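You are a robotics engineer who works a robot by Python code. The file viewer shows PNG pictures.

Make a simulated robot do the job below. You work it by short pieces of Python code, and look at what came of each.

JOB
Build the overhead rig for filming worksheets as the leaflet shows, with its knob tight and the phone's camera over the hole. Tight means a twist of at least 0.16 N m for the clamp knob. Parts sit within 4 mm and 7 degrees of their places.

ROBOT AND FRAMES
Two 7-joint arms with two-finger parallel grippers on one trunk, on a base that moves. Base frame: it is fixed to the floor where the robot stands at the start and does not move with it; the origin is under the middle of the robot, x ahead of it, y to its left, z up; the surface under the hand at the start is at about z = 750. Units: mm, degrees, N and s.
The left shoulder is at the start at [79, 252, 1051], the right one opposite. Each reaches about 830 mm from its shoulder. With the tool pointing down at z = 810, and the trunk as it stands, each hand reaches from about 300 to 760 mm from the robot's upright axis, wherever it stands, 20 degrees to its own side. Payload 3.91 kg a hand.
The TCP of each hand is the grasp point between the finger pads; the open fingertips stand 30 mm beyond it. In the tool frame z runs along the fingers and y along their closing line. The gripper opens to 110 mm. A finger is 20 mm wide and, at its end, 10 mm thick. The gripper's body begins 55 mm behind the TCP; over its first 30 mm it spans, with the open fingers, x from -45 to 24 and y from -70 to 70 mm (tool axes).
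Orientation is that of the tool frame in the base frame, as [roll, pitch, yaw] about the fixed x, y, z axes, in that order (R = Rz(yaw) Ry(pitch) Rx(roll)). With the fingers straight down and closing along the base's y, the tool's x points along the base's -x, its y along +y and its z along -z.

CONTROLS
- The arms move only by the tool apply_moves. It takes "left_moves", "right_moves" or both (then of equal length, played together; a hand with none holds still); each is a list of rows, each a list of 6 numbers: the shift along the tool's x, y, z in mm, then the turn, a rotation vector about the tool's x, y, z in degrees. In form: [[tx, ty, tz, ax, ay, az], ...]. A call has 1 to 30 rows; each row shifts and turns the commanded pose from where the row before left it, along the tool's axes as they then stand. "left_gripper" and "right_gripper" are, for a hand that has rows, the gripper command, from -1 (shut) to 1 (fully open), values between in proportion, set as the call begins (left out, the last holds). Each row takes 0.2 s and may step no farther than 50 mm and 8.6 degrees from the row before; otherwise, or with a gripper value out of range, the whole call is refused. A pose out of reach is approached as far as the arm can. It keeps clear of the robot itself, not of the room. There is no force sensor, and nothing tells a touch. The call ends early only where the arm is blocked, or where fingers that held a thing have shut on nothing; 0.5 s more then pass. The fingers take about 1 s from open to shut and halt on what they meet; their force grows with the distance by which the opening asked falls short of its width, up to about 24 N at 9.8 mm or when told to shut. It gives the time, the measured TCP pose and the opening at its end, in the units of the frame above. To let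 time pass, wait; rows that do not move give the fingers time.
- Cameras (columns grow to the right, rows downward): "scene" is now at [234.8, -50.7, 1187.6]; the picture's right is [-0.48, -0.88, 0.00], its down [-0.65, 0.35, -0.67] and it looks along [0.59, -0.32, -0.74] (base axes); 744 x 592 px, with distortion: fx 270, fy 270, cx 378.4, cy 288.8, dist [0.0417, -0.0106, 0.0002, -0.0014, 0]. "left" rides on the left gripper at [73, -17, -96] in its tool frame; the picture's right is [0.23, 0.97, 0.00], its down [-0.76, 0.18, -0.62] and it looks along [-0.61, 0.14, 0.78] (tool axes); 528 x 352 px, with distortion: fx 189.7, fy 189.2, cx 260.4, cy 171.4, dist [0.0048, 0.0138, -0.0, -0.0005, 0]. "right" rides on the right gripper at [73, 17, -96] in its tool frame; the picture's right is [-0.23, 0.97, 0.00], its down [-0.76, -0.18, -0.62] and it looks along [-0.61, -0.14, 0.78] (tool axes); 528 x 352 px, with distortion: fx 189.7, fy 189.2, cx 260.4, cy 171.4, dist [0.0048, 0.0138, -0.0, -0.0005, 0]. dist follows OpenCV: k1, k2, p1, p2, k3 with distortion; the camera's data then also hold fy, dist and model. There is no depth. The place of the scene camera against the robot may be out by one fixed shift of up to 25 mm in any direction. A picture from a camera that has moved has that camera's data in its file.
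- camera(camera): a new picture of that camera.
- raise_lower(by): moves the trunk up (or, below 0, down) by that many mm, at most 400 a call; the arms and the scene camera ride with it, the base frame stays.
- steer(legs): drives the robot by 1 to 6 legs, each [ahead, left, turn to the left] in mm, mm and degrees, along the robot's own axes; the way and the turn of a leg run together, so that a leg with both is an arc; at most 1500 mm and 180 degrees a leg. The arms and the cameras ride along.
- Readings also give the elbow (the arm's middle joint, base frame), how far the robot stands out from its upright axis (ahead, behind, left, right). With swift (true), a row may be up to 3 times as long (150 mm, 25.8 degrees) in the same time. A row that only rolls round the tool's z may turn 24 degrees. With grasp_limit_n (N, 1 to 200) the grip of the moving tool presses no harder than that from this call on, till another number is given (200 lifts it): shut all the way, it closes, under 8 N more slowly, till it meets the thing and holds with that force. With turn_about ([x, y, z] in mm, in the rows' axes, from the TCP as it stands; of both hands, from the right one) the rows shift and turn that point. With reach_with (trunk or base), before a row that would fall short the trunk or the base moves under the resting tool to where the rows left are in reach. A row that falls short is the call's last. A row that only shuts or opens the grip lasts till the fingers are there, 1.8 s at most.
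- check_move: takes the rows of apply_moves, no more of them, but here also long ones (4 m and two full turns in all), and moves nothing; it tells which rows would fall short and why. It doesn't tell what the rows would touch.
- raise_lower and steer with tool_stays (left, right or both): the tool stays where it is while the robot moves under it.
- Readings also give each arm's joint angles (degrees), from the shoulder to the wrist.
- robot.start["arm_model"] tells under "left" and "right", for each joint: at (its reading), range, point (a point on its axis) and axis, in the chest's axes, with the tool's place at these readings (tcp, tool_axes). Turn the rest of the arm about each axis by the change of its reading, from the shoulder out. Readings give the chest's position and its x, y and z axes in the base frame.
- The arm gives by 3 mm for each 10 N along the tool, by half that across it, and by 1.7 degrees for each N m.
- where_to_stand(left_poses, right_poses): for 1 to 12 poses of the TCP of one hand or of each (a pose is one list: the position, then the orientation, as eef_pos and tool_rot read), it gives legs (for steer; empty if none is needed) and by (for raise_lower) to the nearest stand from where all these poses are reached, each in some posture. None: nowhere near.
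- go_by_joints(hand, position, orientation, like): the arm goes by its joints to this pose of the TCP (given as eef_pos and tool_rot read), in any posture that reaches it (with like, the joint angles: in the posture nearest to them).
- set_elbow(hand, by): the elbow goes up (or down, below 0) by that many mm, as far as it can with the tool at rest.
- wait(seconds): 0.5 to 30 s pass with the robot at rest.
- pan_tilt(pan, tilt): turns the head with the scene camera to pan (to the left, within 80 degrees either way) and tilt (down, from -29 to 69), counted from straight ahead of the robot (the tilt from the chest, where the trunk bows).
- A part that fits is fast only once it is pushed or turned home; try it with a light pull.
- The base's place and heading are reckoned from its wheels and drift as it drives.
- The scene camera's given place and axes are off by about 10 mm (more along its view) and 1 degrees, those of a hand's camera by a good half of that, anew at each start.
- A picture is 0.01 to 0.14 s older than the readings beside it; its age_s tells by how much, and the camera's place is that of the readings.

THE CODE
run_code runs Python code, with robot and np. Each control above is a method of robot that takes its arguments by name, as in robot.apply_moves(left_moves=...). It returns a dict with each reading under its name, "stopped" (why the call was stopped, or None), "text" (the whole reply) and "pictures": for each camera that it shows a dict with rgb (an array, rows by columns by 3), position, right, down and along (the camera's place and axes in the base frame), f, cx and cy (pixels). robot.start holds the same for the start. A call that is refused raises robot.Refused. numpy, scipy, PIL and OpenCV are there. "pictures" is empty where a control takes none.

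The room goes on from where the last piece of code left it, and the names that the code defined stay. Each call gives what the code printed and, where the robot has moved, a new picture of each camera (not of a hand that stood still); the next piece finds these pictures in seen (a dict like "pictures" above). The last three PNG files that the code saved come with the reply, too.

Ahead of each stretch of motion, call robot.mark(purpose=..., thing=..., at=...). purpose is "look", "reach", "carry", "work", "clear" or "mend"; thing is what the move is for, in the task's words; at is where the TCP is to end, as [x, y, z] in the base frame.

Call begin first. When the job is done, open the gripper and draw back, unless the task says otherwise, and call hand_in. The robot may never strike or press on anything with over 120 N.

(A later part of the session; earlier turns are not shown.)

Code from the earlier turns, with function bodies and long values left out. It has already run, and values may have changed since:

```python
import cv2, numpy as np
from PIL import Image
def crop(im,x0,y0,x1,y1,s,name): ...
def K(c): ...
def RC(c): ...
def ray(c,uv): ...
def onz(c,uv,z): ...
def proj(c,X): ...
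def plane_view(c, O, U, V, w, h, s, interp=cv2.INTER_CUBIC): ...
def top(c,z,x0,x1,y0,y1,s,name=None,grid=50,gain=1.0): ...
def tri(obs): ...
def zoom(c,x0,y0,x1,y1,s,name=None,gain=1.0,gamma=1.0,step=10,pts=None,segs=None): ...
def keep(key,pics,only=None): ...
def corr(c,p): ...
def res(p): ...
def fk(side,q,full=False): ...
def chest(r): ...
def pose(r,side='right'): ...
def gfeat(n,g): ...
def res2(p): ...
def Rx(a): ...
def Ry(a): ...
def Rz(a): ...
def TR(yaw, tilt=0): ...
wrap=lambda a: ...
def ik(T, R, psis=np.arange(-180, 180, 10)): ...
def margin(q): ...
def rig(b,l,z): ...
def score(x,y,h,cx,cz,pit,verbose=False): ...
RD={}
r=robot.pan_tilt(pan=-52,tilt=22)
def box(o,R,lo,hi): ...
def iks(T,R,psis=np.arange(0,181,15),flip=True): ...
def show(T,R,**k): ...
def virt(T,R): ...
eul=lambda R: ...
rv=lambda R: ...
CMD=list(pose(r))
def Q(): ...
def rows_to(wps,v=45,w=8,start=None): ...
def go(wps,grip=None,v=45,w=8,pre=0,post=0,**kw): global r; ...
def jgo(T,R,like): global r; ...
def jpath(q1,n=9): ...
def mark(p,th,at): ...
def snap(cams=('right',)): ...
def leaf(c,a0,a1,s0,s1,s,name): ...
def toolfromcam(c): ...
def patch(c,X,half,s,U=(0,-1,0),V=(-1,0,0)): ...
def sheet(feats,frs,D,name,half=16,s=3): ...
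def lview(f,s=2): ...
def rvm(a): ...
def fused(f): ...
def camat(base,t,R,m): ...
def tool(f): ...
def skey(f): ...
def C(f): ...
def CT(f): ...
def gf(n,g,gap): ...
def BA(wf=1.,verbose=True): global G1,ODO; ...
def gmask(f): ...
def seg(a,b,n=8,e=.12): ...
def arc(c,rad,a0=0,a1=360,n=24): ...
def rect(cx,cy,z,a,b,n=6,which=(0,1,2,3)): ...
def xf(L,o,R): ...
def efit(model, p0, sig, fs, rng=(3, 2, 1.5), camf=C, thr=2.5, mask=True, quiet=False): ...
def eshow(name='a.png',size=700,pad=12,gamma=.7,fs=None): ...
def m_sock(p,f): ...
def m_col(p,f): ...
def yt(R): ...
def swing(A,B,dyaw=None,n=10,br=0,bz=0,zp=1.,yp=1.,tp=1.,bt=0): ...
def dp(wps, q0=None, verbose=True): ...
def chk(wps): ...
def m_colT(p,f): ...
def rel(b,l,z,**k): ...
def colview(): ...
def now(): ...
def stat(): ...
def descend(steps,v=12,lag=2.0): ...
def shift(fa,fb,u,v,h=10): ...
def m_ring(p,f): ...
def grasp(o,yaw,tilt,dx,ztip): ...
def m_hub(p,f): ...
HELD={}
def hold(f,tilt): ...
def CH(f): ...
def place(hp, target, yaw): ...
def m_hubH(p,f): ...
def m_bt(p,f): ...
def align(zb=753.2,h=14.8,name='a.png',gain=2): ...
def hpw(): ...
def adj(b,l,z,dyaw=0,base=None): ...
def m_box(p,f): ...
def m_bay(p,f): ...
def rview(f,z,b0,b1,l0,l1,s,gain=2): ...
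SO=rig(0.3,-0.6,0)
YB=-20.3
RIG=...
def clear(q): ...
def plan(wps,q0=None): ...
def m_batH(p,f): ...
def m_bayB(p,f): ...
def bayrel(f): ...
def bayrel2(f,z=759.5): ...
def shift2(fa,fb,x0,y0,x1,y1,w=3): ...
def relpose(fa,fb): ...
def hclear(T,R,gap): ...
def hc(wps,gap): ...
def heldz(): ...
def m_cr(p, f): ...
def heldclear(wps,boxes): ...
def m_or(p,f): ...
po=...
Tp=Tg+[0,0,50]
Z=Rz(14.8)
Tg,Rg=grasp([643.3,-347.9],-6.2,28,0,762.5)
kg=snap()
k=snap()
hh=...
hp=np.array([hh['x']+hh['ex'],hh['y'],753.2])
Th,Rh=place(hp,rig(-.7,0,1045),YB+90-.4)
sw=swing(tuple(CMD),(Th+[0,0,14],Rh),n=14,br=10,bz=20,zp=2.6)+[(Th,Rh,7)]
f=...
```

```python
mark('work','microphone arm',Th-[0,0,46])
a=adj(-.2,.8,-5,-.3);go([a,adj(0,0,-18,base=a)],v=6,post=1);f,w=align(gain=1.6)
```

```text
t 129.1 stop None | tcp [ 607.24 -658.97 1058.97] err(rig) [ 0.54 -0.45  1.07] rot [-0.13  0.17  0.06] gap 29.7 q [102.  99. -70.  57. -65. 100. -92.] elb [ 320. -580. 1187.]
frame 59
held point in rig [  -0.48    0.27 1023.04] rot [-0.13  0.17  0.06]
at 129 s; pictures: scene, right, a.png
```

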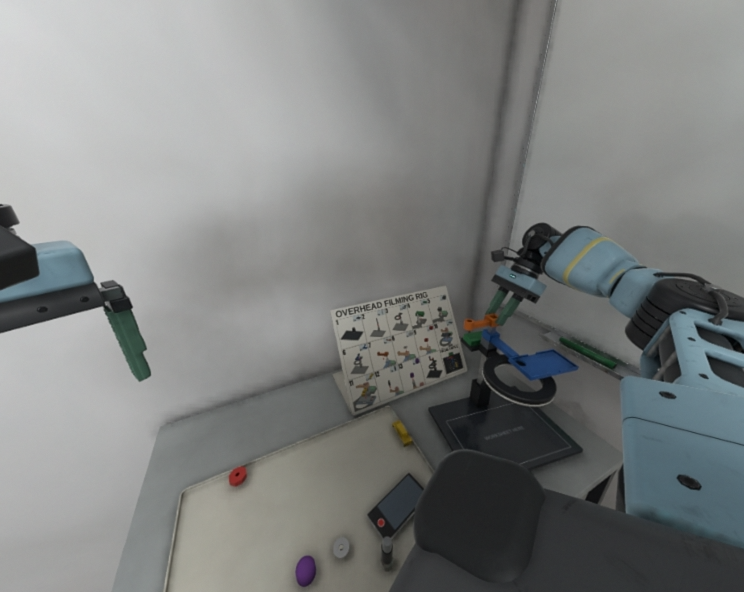

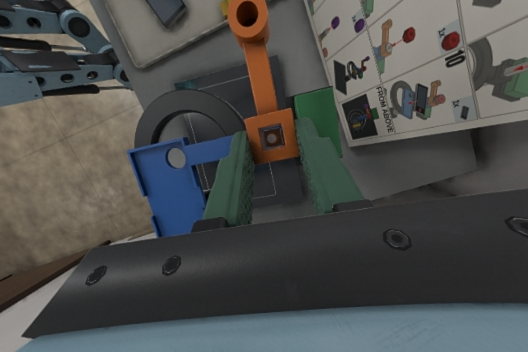

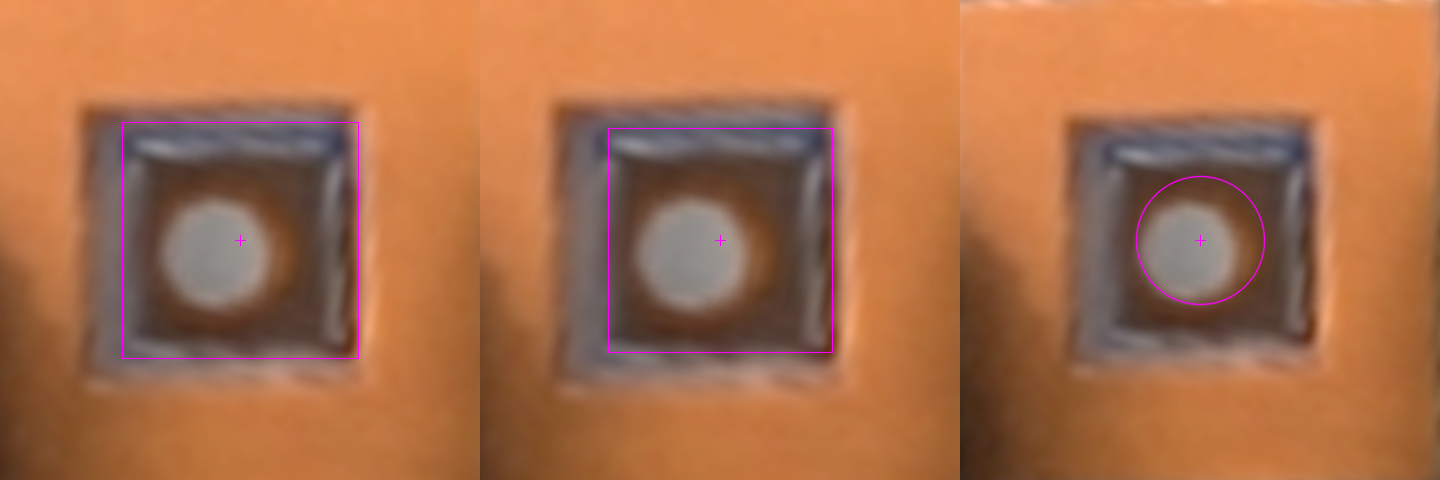

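```python
a=adj(-.7,-.55,-1.5,-.2);go([a,adj(0,0,-1,base=a),adj(0,0,-10,base=a)],v=3);f,w=align(gain=1.6)
if now()[0][2]-CMD[0][2]<2.2:
    go([adj(0,0,-10,.5)],v=5);descend([3,2.5],v=6,lag=3.8);heldz();k=snap(('right','scene'))
```

```text
t 130.5 stop None | tcp [ 605.85 -660.09 1047.27] err(rig) [ 0.37 -1.43  0.87] rot [-0.05  0.18 -0.2 ] gap 29.4 q [101. 100. -73.  58. -63.  97. -92.] elb [ 317. -578. 1187.]
frame 60
held point in rig [  -1.29   -1.21 1011.36] rot [-0.05  0.18 -0.2 ]
t 131.3 stop None | tcp [ 605.76 -658.9  1037.97] err(rig) [-0.25 -0.34  1.57] rot [-0.03  0.07 -0.24] gap 29.4 q [100. 100. -74.  58. -62.  96. -94.] elb [ 317. -578. 1187.]
t 131.8 stop None | tcp [ 605.81 -658.93 1035.55] err(rig) [-0.2  -0.36  2.15] rot [ 0.06  0.04 -0.23] gap 29.4 q [100. 100. -75.  58. -61.  96. -94.] elb [ 317. -578. 1187.]
t 132.3 stop None | tcp [ 605.8  -659.35 1035.4 ] err(rig) [-0.06 -0.75  4.5 ] rot [ 0.28 -0.26 -0.27] gap 29.4 q [100. 100. -75.  58. -61.  95. -94.] elb [ 313. -577. 1184.]
contact
held [ -1.43  -0.33 999.57]
frame 61
at 132 s; pictures: scene, right, a.png
```

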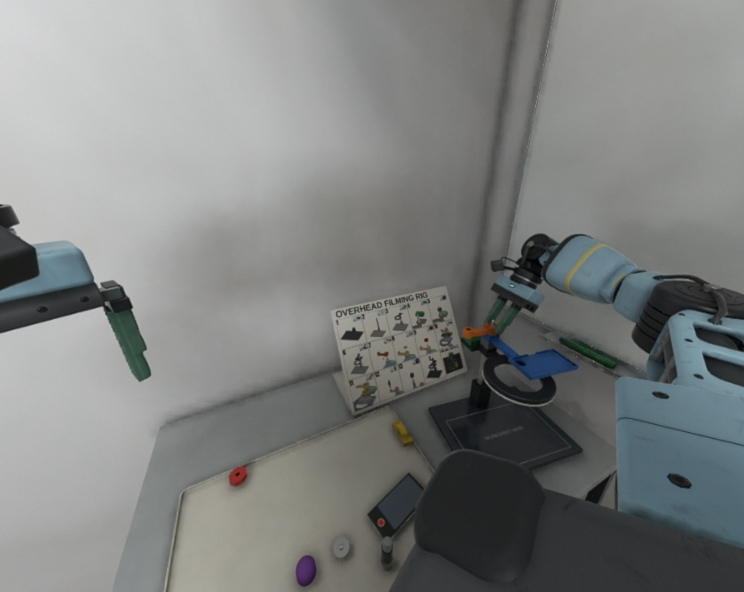

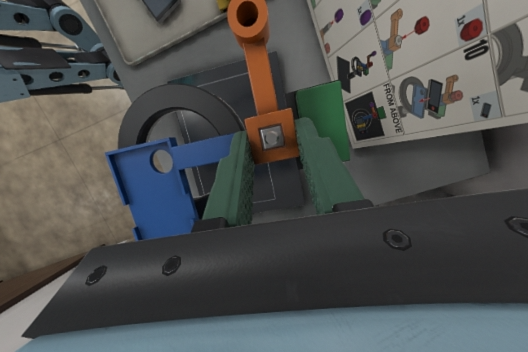

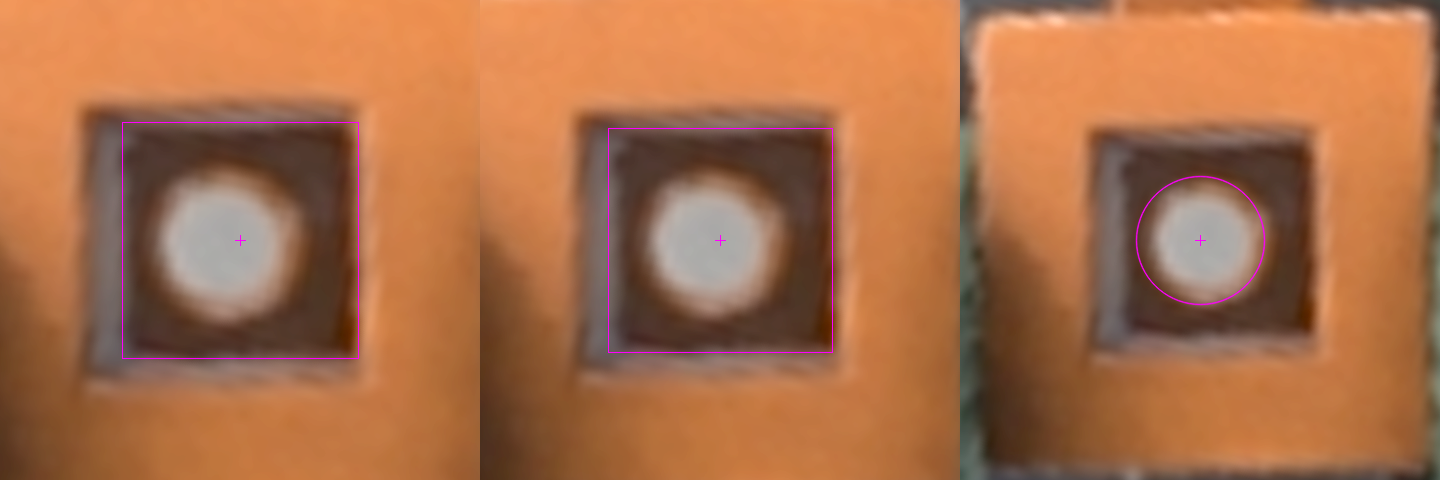

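```python
up=adj(0,0,62);mark('clear','microphone arm',up[0])
rel(0,0,3.5,v=5);go([],grip=46,pre=1);go([adj(0,0,20)+(20,),up],v=40);k=snap(('right','scene'))
RIG.append(np.vstack([arc(rig(0,70,1020),11.5,n=8),rig(0,40,1012)[None],np.vstack(xf(rect(0,0,1020,30,30,3),SO,Rz(YB)))]))
def m_w(p,f): return [arc((p['x'],p['y'],p['z']),p['ro'],n=30)]
pw=efit(m_w,dict(x=567,y=-162.4,z=764,ro=14),dict(x=1,y=1,z=2,ro=1),['r5','r17','r28','r29','r45'],rng=(2,1.5,1));eshow(size=500,pad=10)
```

```text
t 132.7 stop None | tcp [ 606.21 -659.33 1036.07] err(rig) [ 0.32 -0.59  1.68] rot [ 0.02  0.08 -0.28] gap 29.4 q [100. 100. -75.  58. -61.  96. -94.] elb [ 313. -577. 1184.]
t 133.2 stop None | tcp [ 606.16 -659.38 1035.81] err(rig) [ 0.28 -0.65  1.42] rot [-0.    0.11 -0.28] gap 46.3 q [100. 100. -75.  58. -61.  96. -94.] elb [ 316. -576. 1189.]
t 134.1 stop None | tcp [ 605.31 -658.82 1089.5 ] err(rig) [-0.71 -0.42 -3.4 ] rot [-0.01  0.08 -0.26] gap 46.3 q [101.  98. -63.  56. -68. 105. -90.] elb [ 320. -576. 1191.]
frame 62
x=567.37(0.08) y=-162.64(0.06) z=764.20(0.11) ro=13.97(0.05) | med px 0.18 {'r5': 25, 'r17': 29, 'r28': 19, 'r29': 14, 'r45': 28}
at 134 s; pictures: scene, right, a.png
```

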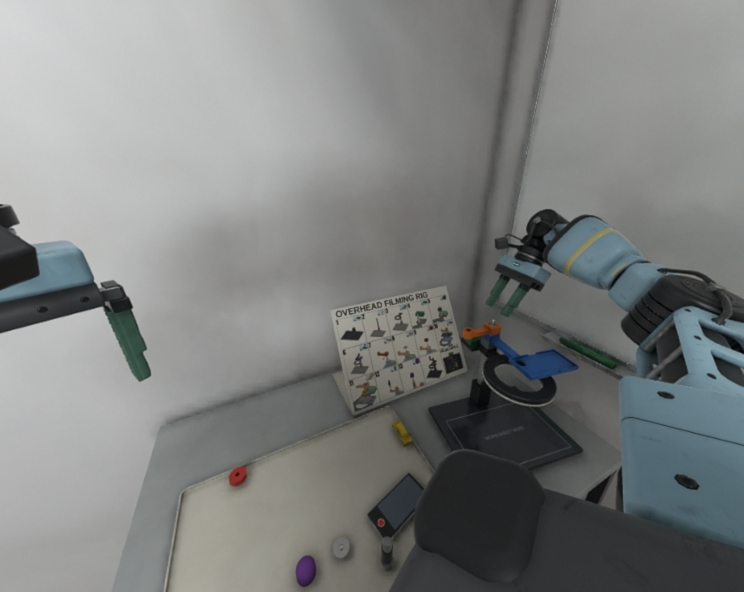

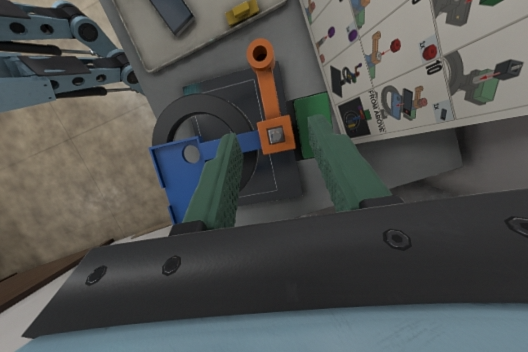

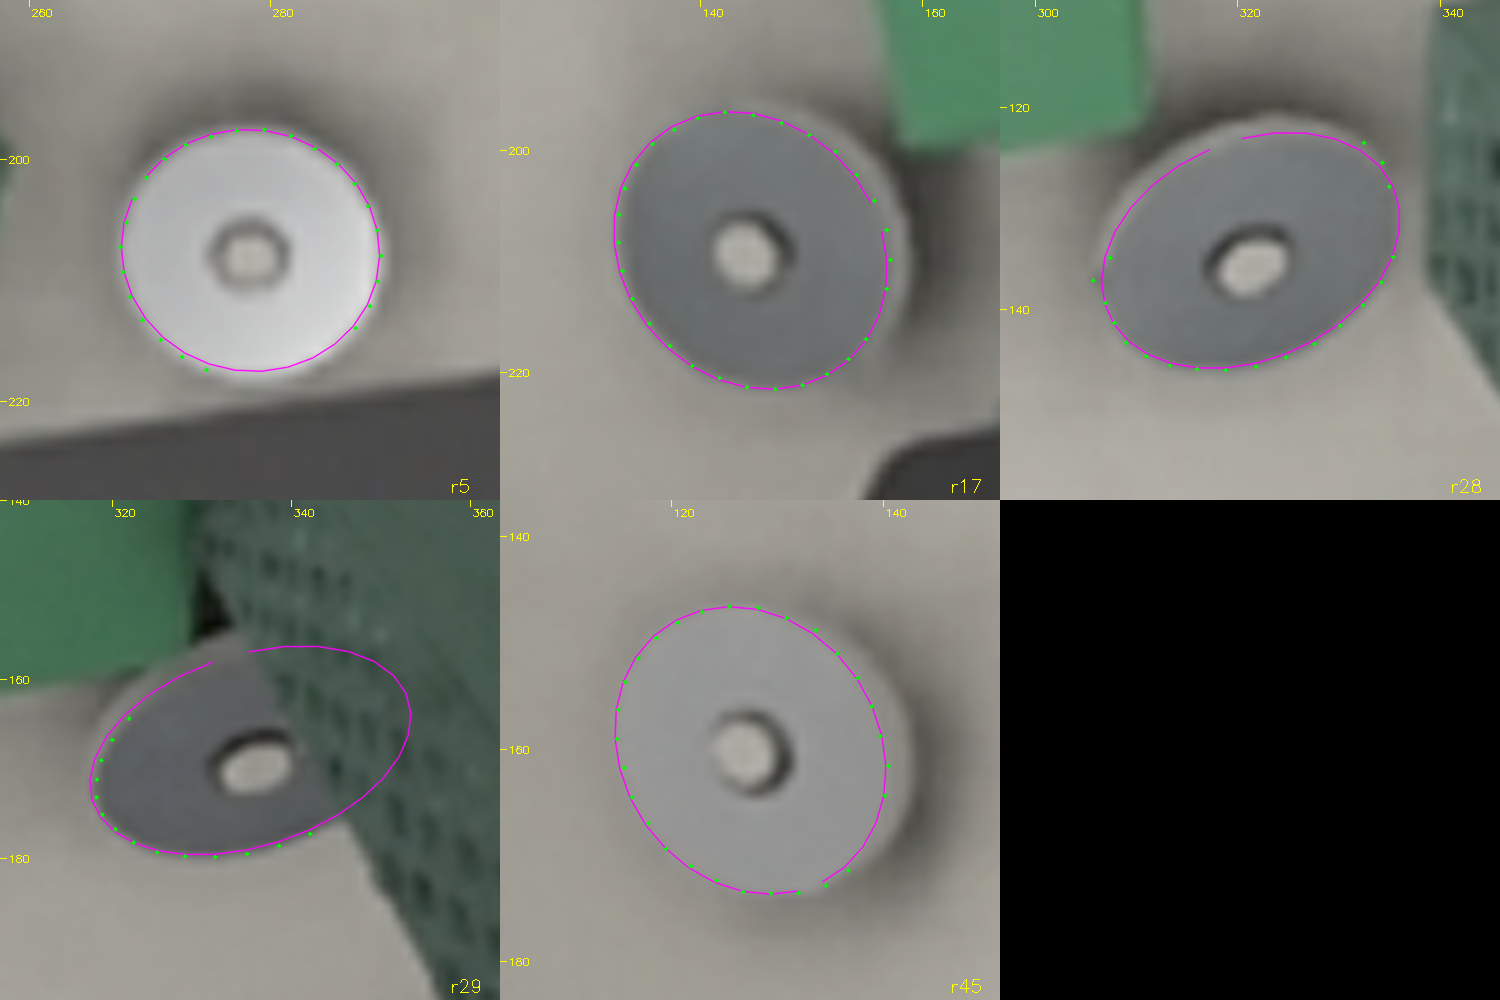

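```python
Tg,Rg=grasp([pw['x'],pw['y']],35,12,0,759.3);Tp=Tg+[0,0,30]
A=adj(0,25,10);sw=[A]+swing(A,(Tp+[0,0,30],Rg),n=14,br=20,zp=2.3)+[(Tp,Rg,15)]
for z in(1040,1055,1075): print(z,[(int(ps),q.round()[[0,2,4,5,6]].tolist(),round(margin(q))) for q,ps,e in iks(rig(0,0,z),TR(-20,0),psis=[60,75,90,105])])
if plan(sw+[(Tg,Rg)]) and hc(sw+[(Tg,Rg)],44)>18:
    mark('reach','washer',Tg);go(sw,grip=42,v=49,post=1);k=snap(('right','scene'));f=f'r{k}'
    p2=efit(m_w,pw,dict(x=1,y=1,ro=.2),[f],rng=(2,1.5,1));eshow(size=700,pad=30)
```

```text
1040 [(60, [-64.0, 98.0, -93.0, 100.0, 13.0], 2), (60, [116.0, -82.0, -93.0, 100.0, 13.0], 15), (75, [72.0, -51.0, -81.0, 91.0, 12.0], 24), (90, [48.0, -40.0, -70.0, 81.0, 10.0], 34), (105, [34.0, -39.0, -57.0, 73.0, 5.0], 31)]
1055 [(60, [106.0, -72.0, -92.0, 101.0, 13.0], 14), (75, [67.0, -45.0, -80.0, 92.0, 12.0], 23), (90, [47.0, -38.0, -69.0, 82.0, 9.0], 33), (105, [33.0, -38.0, -56.0, 74.0, 5.0], 29)]
1075 [(60, [94.0, -58.0, -90.0, 103.0, 12.0], 12), (75, [61.0, -39.0, -79.0, 93.0, 12.0], 22), (90, [45.0, -35.0, -67.0, 84.0, 9.0], 31), (105, [33.0, -36.0, -55.0, 76.0, 4.0], 28)]
margin [13, 20, 24, 27, 23, 20, 20, 20, 18, 21, 23, 21, 17, 14, 12, 15, 18] 
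psi [60, 65, 65, 65, 55, 50, 50, 50, 50, 55, 60, 60, 60, 60, 60, 60, 60] maxstep 17 
clear [171, 167, 162, 161, 130, 100, 82, 63, 46, 43, 40, 30, 25, 22, 31, 37, 44] 
end q [  36.   49.  -39.  126. -140.   88.   31.]
18 every row is in reach
hand clear [43, 51, 55, 83, 111, 126, 146, 171, 176, 183, 195, 163, 127, 97, 75, 47, 26]
t 138.5 stop None | tcp [ 563.66 -166.46  819.16] err(rig) [1.39 0.26 0.51] rot [-0.28 -0.07 -0.07] gap 42.4 q [  78.   62.  -85.  129. -128.   73.   50.] elb [ 470. -482. 1071.]
frame 63
x=567.25(0.07) y=-162.75(0.06) ro=13.91(0.05) | med px 0.08 {'r63': 28}
at 138 s; pictures: scene, right, a.png
```

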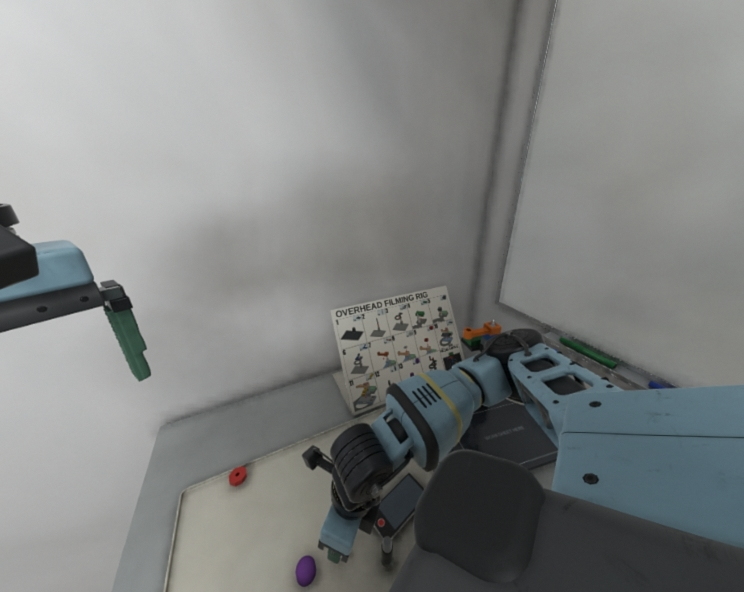

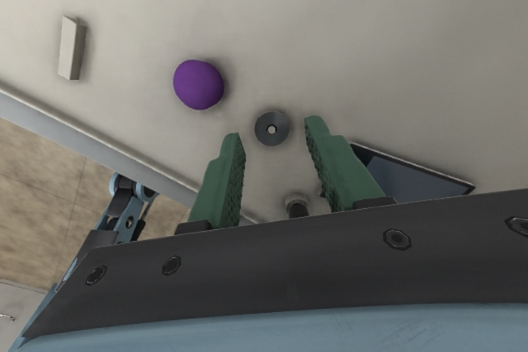

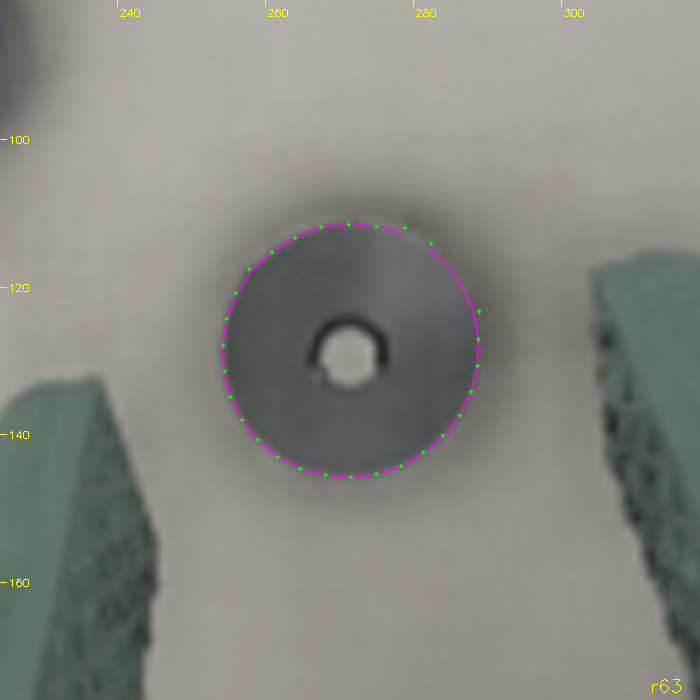

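```python
go([(Tg+[-.6,0,10],Rg,20),(Tg+[-.6,0,0],Rg,5)],post=1);k=snap();hold(f'r{k}',12)
p2=efit(m_w,{**pw,'x':0,'y':0},dict(x=2,y=2,ro=.2),[f'r{k}'],camf=CH,rng=(3,2,1));eshow(size=600,pad=30)
```

```text
t 139.6 stop None | tcp [ 562.36 -166.29  789.36] err(rig) [0.68 0.17 0.72] rot [-0.26 -0.08 -0.05] gap 42.4 q [  75.   61.  -86.  126. -132.   70.   50.] elb [ 470. -479. 1056.]
frame 64
tip z 759.9985705199362 tilt 11.831826254423557
x=-0.29(0.07) y=0.06(0.09) ro=13.95(0.06) | med px 0.11 {'r64': 30}
at 140 s; pictures: scene, right, a.png
```

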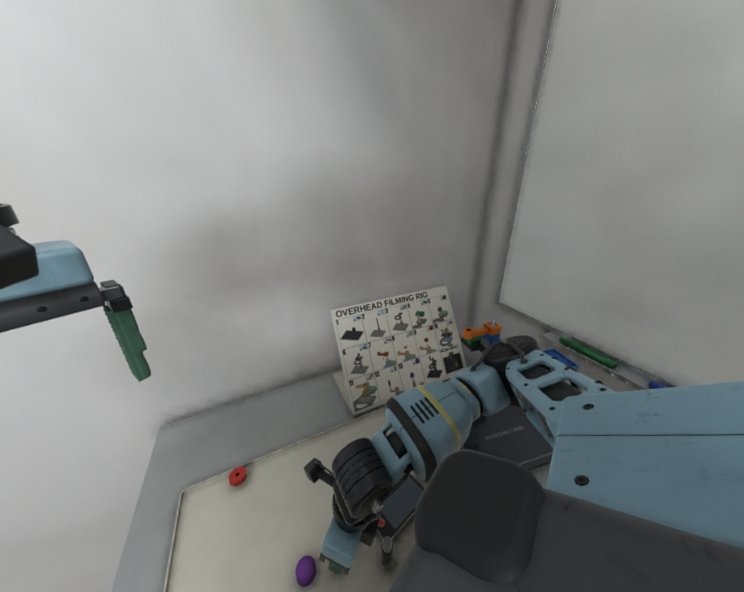

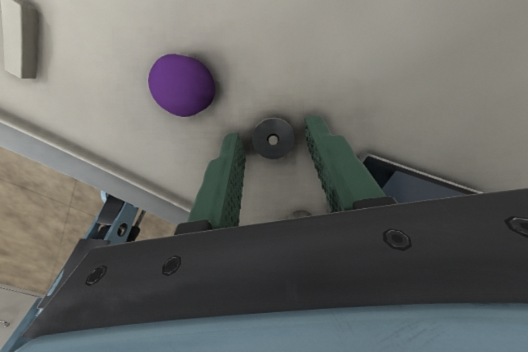

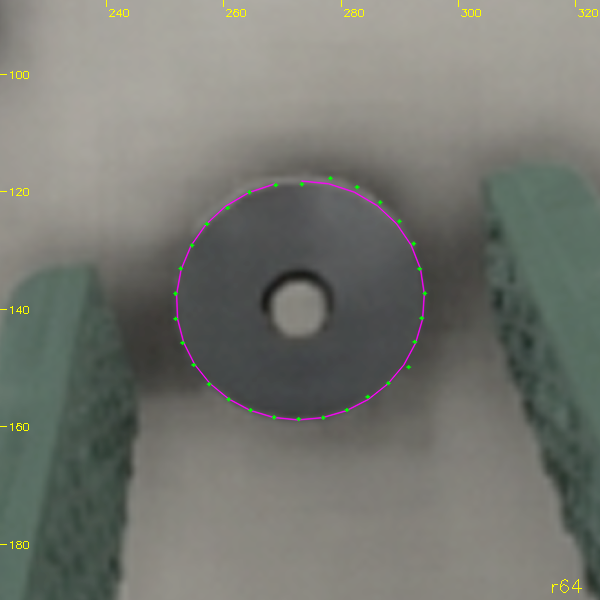

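```python
go([(CMD[0]-[0,0,.9],CMD[1])],grip=0,post=1,grasp_limit_n=12);kg=snap();hold(f'r{kg}',12)
if r['right_finger_gap']<29 and r['right_finger_gap']>24:
    mark('carry','washer',rig(-6,0,1075));go([(CMD[0]+[0,0,10],Rg,5),(CMD[0]+[10,0,55],Rg,25)]);k=snap()
    hw=efit(lambda p,f:[arc((p['x'],p['y'],p['z']),p['ro'],100,260,20),arc((p['x'],p['y'],p['z']-p['t']),p['ro'],-70,70,20),arc((p['x'],p['y'],p['z']),p['rh'],-70,70,8),arc((p['x'],p['y'],p['z']-p['t']),p['rh'],110,250,8)],{**p2,'t':3,'rh':4.4},dict(x=2,y=2,ro=.2,t=.5,rh=.5),[f'r{k}'],camf=CH,rng=(2,1.5,1));eshow(size=600,pad=20)
```

```text
t 141.0 stop None | tcp [ 562.1  -166.71  788.64] err(rig) [ 0.58 -0.31  0.89] rot [-0.27 -0.05 -0.07] gap 27.3 q [  76.   61.  -88.  126. -132.   69.   51.] elb [ 469. -480. 1060.]
frame 65
tip z 759.2727602133771 tilt 11.81062554334929
t 142.2 stop None | tcp [ 573.21 -167.19  843.51] err(rig) [ 1.79 -0.38  0.77] rot [-0.26 -0.1  -0.09] gap 27.3 q [  82.   63.  -84.  130. -124.   74.   49.] elb [ 475. -485. 1083.]
frame 66
x=-0.28(0.08) y=0.14(0.05) ro=13.92(0.05) t=0.26(0.59) rh=4.33(0.09) | med px 0.03 {'r66': 49}
at 142 s; pictures: scene, right, a.png
```

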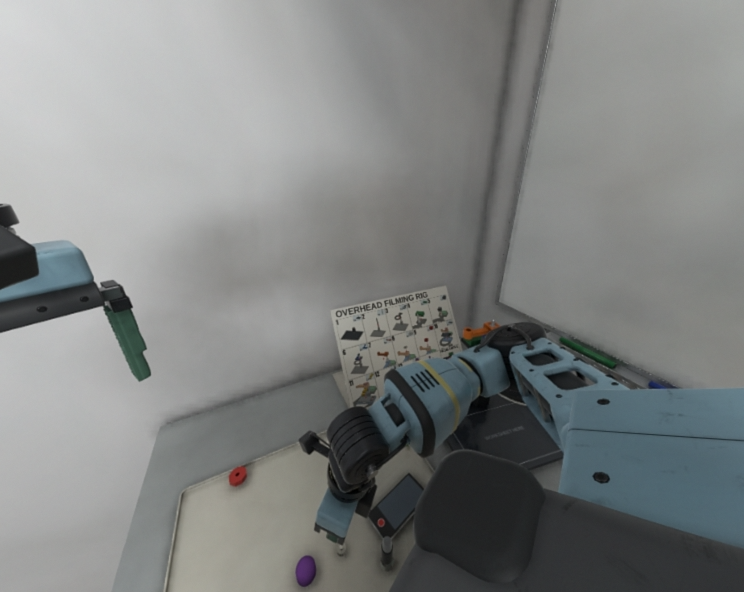

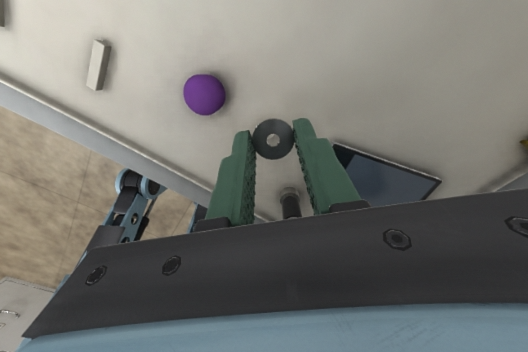

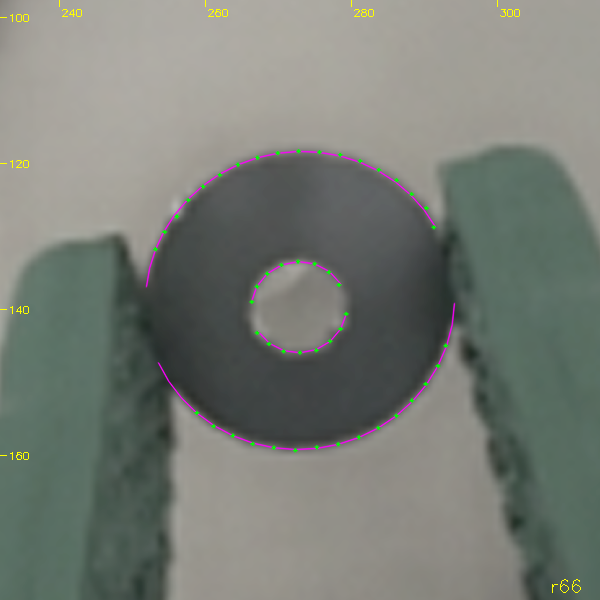

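```python
print(tri([(C('r16'),(314.3,50.6)),(C('r21'),(272.4,132.6))]),tri([(C('r36'),(300,214)),(C('r40'),(271.2,139.8))]))
hp=np.array([hw['x'],hw['y'],761.3])
Th,Rh=place(hp,rig(-1,-.3,1041),YB);B=(Th+Rz(YB)@[-16,6,30],Rh)
sw=swing(tuple(CMD),B,n=14,br=15,bz=15,zp=2.2)
if plan(sw+[(Th,Rh),(Th-[0,0,20],Rh)]) and hc(sw,28)>12:
    go(sw,v=49,post=1);k=snap(('right','scene'));f=f'r{k}'
    Image.fromarray(np.hstack([rview(f,1036.5,-25,25,-25,25,14,1.5),rview(f,1019.7,-25,25,-25,25,14,1.5)])).save('a.png')
```

```text
(array([ 612.56, -645.41, 1034.81]), [array([ 0.3, -0. ]), array([-0.3, -0. ])]) (array([ 612.01, -645.24, 1033.6 ]), [array([ 0.7, -0.2]), array([-0.7,  0.2])])
margin [14, 15, 17, 20, 20, 16, 17, 17, 26, 31, 35, 34, 32, 30, 34, 35] 
psi [85, 80, 75, 70, 65, 60, 60, 60, 70, 75, 80, 80, 80, 80, 80, 80] maxstep 11 
clear [63, 64, 68, 72, 76, 80, 104, 126, 178, 205, 206, 202, 194, 190, 157, 137] 
end q [ 76. 112. -59.  89. -80.  75.  16.]
16 every row is in reach
hand clear [95, 124, 159, 195, 198, 174, 153, 132, 99, 69, 50, 50, 39, 36]
t 145.9 stop None | tcp [ 593.81 -633.1  1097.68] err(rig) [ 0.99 -0.2  -0.66] rot [-0.17  0.21 -0.01] gap 27.3 q [106. 108. -66.  91. -91.  96.  18.] elb [ 264. -587. 1196.]
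frame 67
at 146 s; pictures: scene, right, a.png
```

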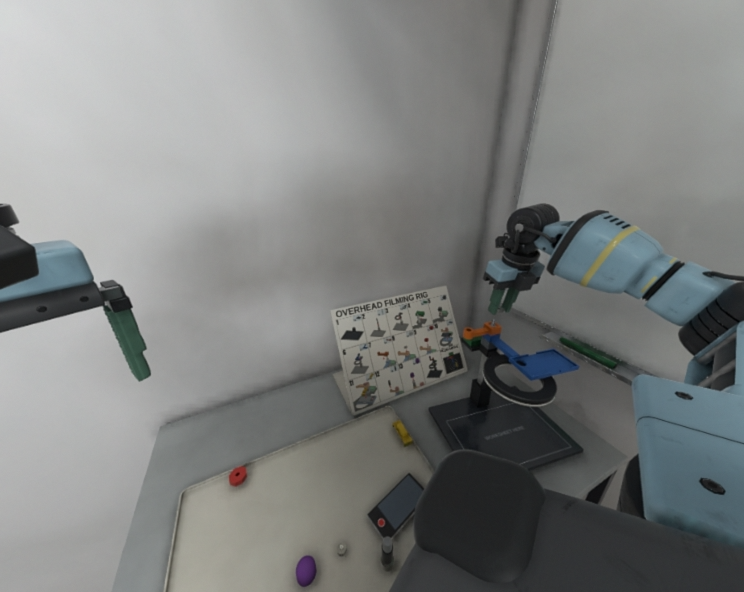

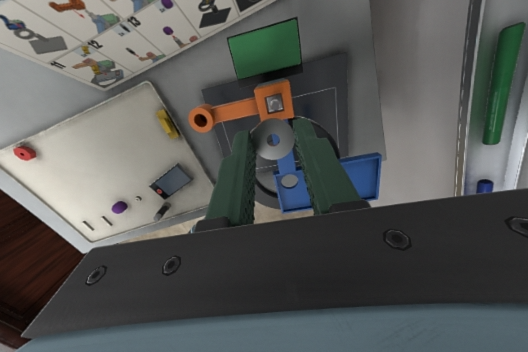

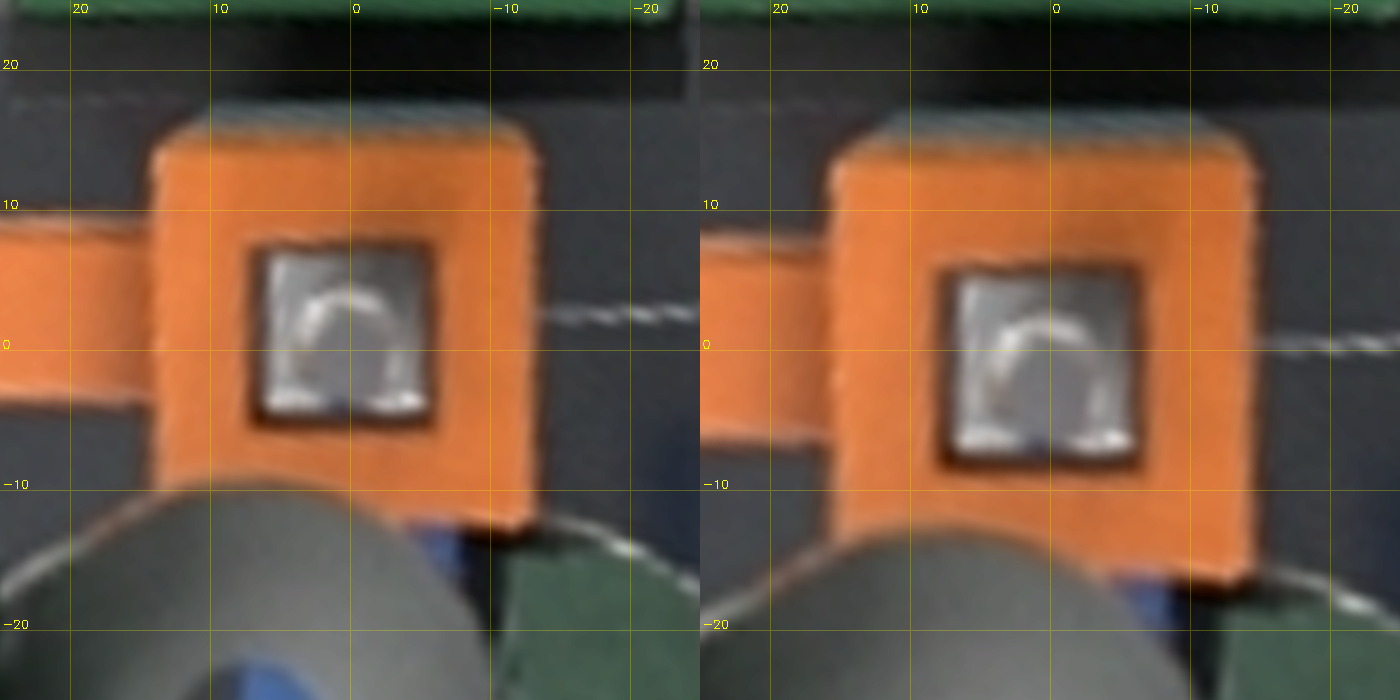

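```python
ZT=1034.7
def walign(gain=1.8):
    k=snap();f=f'r{k}';t,R=fused(f);w=t+R@HELD['R'].T@(hp-HELD['T']);print('held point in rig',Rz(YB).T@(w-SO),'rot',Rz(YB).T@rv(R@CMD[1].T));out=[]
    for zz in(ZT,1019.7):
        s=16;im=plane_view(CH(f),[hp[0]+22,hp[1]+22,hp[2]+zz-w[2]],[0,-1,0],[-1,0,0],44,44,s);im=(np.clip(im/255*gain,0,1)**.8*255).astype(np.uint8);c=22*s
        if zz==ZT: cv2.circle(im,(c,c),4*s,(255,0,255),1,cv2.LINE_AA)
        else: cv2.rectangle(im,(c-240,c-240),(c+240,c+240),(255,0,255),1)
        im[c,c-5:c+6]=im[c-5:c+6,c]=(255,0,255);out.append(im)
    Image.fromarray(np.hstack(out)).save('a.png');return f,w
def m_orR(p,f):
    z=p['z'];return xf([seg((-13,-15,z),(13,-15,z),8),seg((-15,-15,z),(-15,-4,z),4),seg((15,-15,z),(15,-8,z),3),arc((69.7,0,z),6.15,n=16),arc((69.7,0,z),11.4,-20,160,12)],[p['x'],p['y'],0],Rz(p['yaw']))
def orfit(f):
    o=rig(-1.2,.5,0);p=efit(m_orR,dict(x=o[0],y=o[1],z=1019.7,yaw=YB+91),dict(x=2,y=2,yaw=2),[f],rng=(2,1.5,1),quiet=True);print(f,'orange hub',Rz(YB).T@([p['x'],p['y'],0]-SO),'yaw',p['yaw']-YB-90);return p
orfit('r67')
Th,Rh=place(hp,rig(-1.2,.4,1037.5),YB);mark('work','washer',Th-[0,0,14])
go([(Th+[0,0,7],Rh,14),(Th,Rh,4)],post=1);f,w=walign();orfit(f);
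```

```text
r67 orange hub [-1.26  0.23  0.  ] yaw -0.25063369772190924
t 147.2 stop None | tcp [ 606.07 -641.83 1065.74] err(rig) [-0.29  1.17  0.9 ] rot [-0.25 -0.23  0.11] gap 27.3 q [104. 107. -70.  89. -91.  89.  17.] elb [ 270. -583. 1193.]
frame 68
held point in rig [  -1.38    1.46 1038.43] rot [-0.25 -0.23  0.11]
r68 orange hub [-1.9  -0.36  0.  ] yaw -0.8703746092685378
at 147 s; pictures: scene, right, a.png
```

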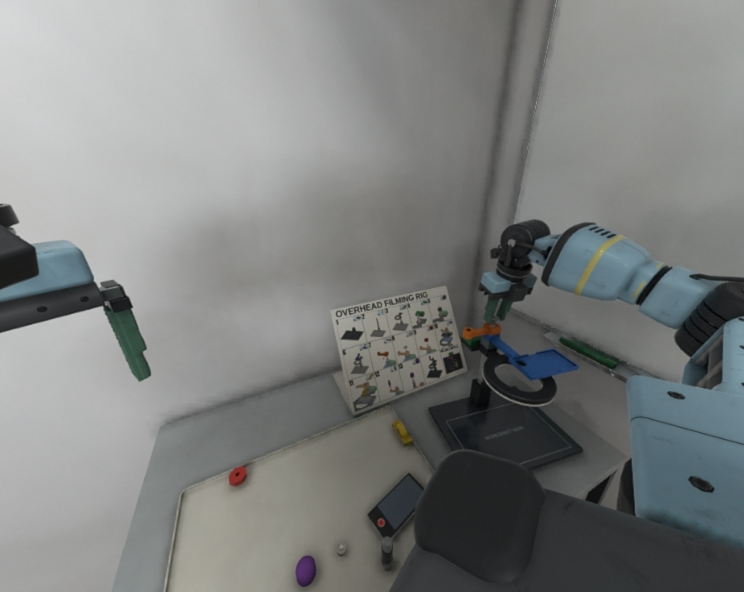

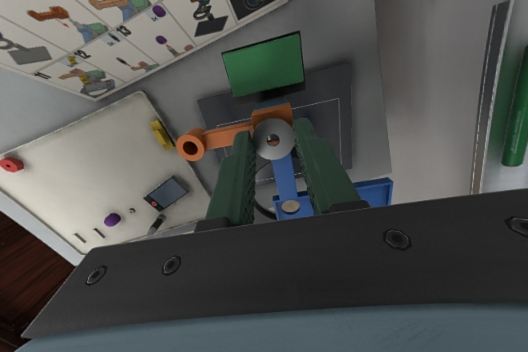

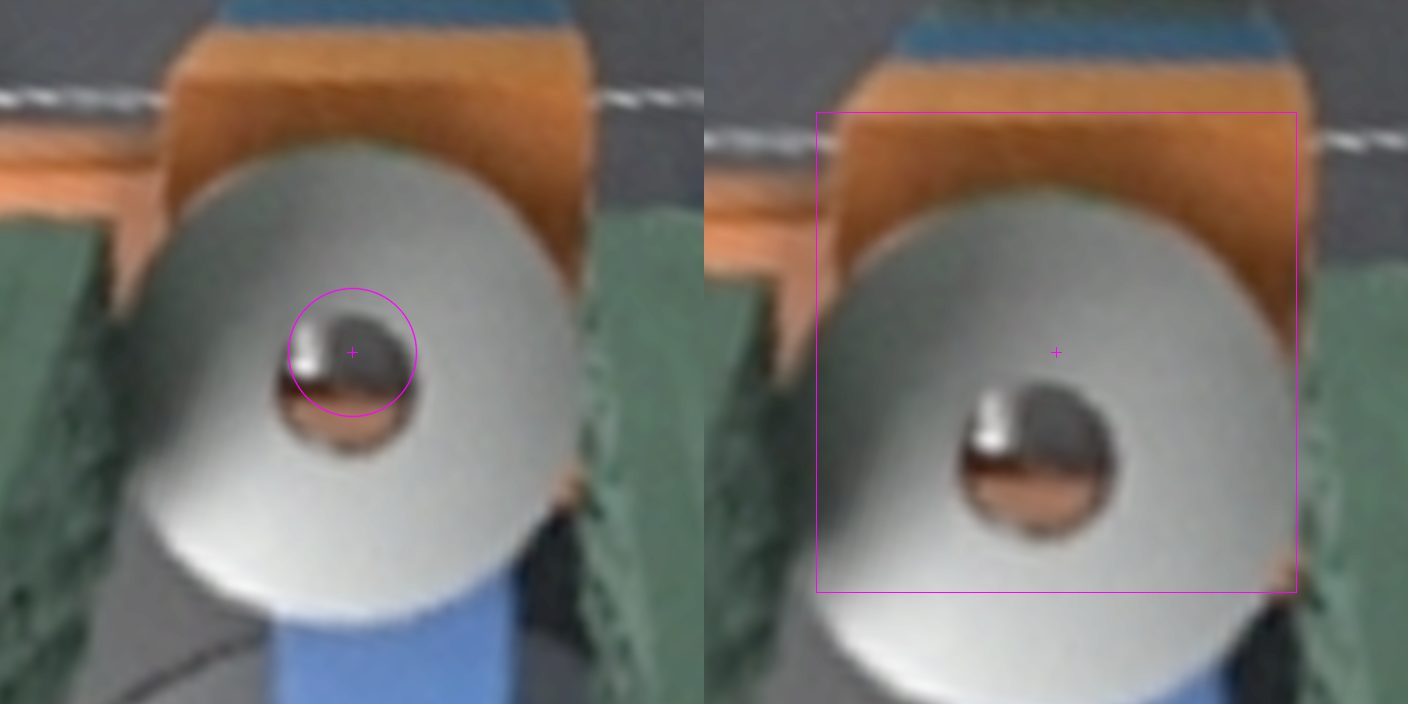

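```python
go([adj(-.35,-1.5,-2)],post=1);f,w=walign(2.3);orfit(f);eshow('b.png',size=700)
```

```text
t 147.8 stop None | tcp [ 605.5  -642.75 1064.19] err(rig) [-0.15  1.61  1.35] rot [-0.23 -0.22  0.13] gap 27.3 q [104. 107. -71.  89. -91.  89.  17.] elb [ 268. -581. 1194.]
frame 69
held point in rig [  -1.59    0.41 1036.88] rot [-0.23 -0.22  0.13]
r69 orange hub [-1.69 -0.18  0.  ] yaw -0.6812407206650875
at 148 s; pictures: scene, a.png, b.png
```

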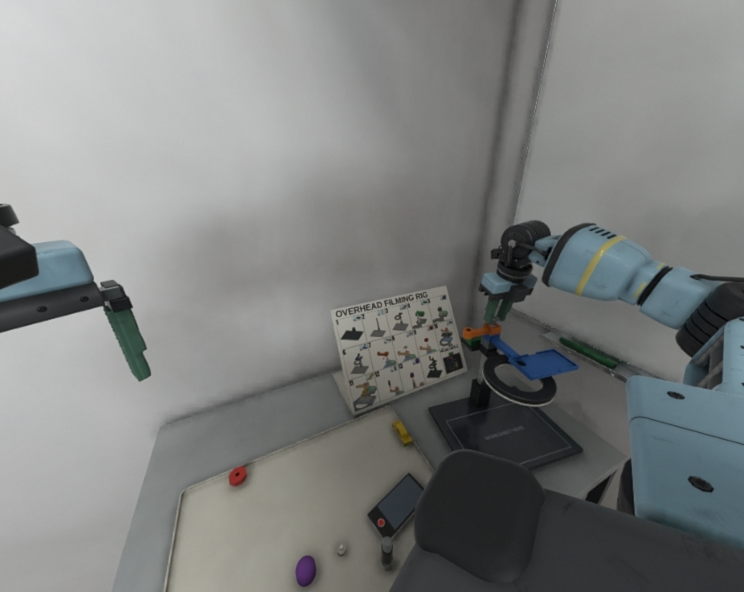

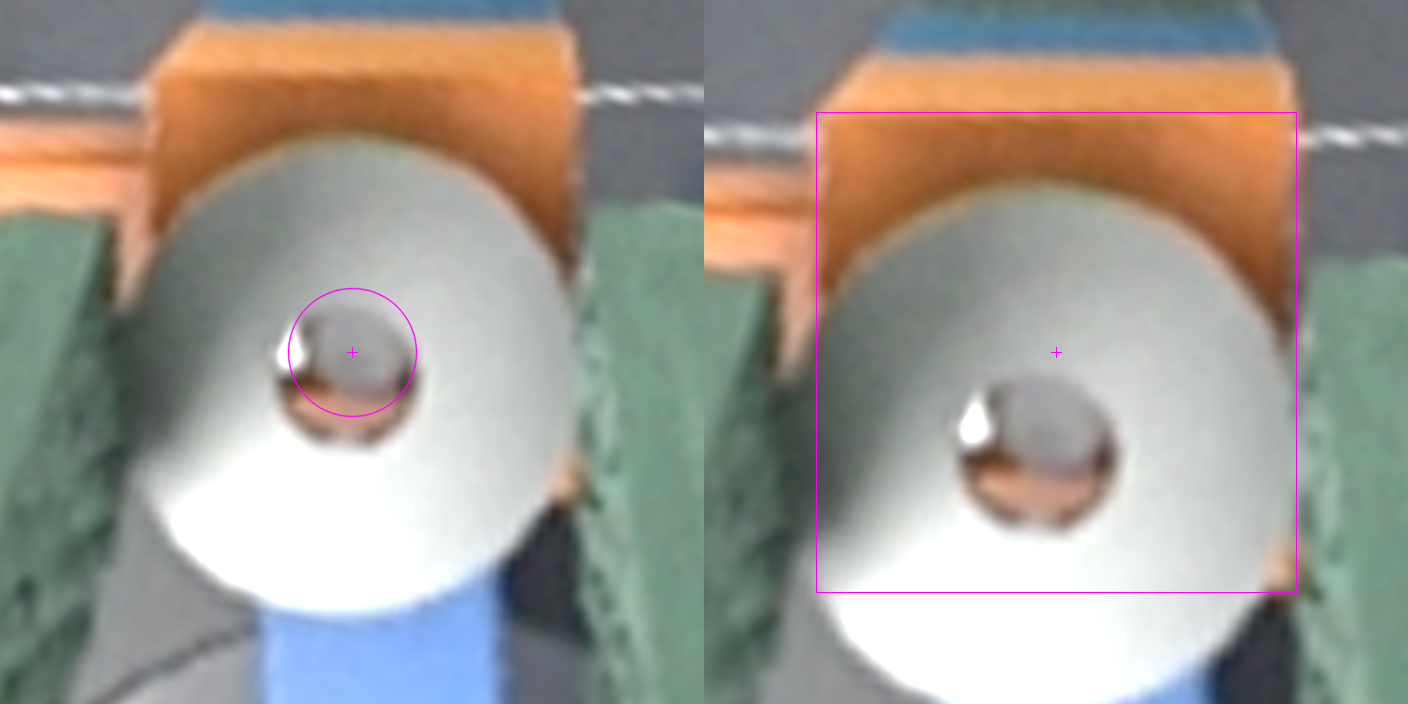

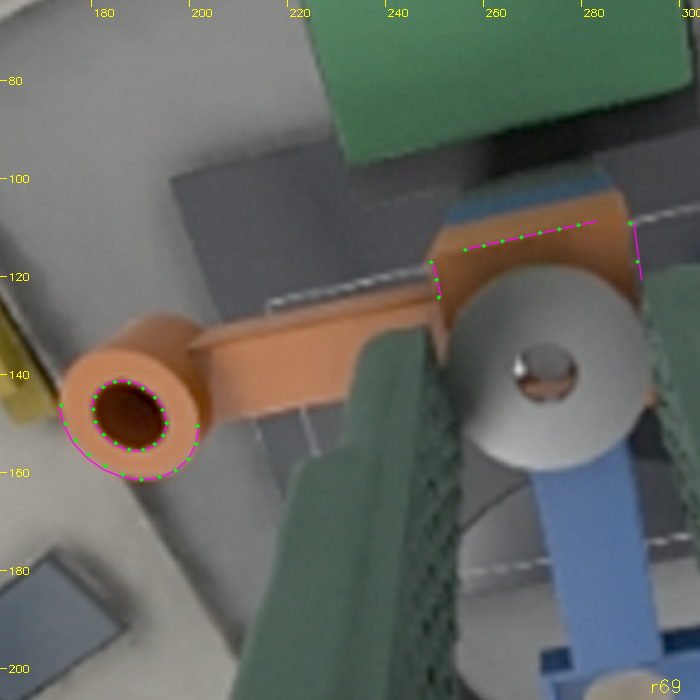

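```python
a=adj(.3,-.4,-.5);go([a,adj(0,0,-7,base=a)],v=2.4);f,w=walign(2.3);orfit(f);
```

```text
t 148.9 stop None | tcp [ 605.48 -643.5  1056.1 ] err(rig) [-0.22  1.29  0.76] rot [-0.3  -0.23  0.11] gap 27.3 q [103. 108. -72.  89. -91.  87.  17.] elb [ 268. -584. 1195.]
frame 70
held point in rig [  -1.36   -0.34 1028.78] rot [-0.3  -0.23  0.11]
r70 orange hub [-1.86 -0.97  0.  ] yaw -0.9845234755242558
at 149 s; pictures: scene, right, a.png
```

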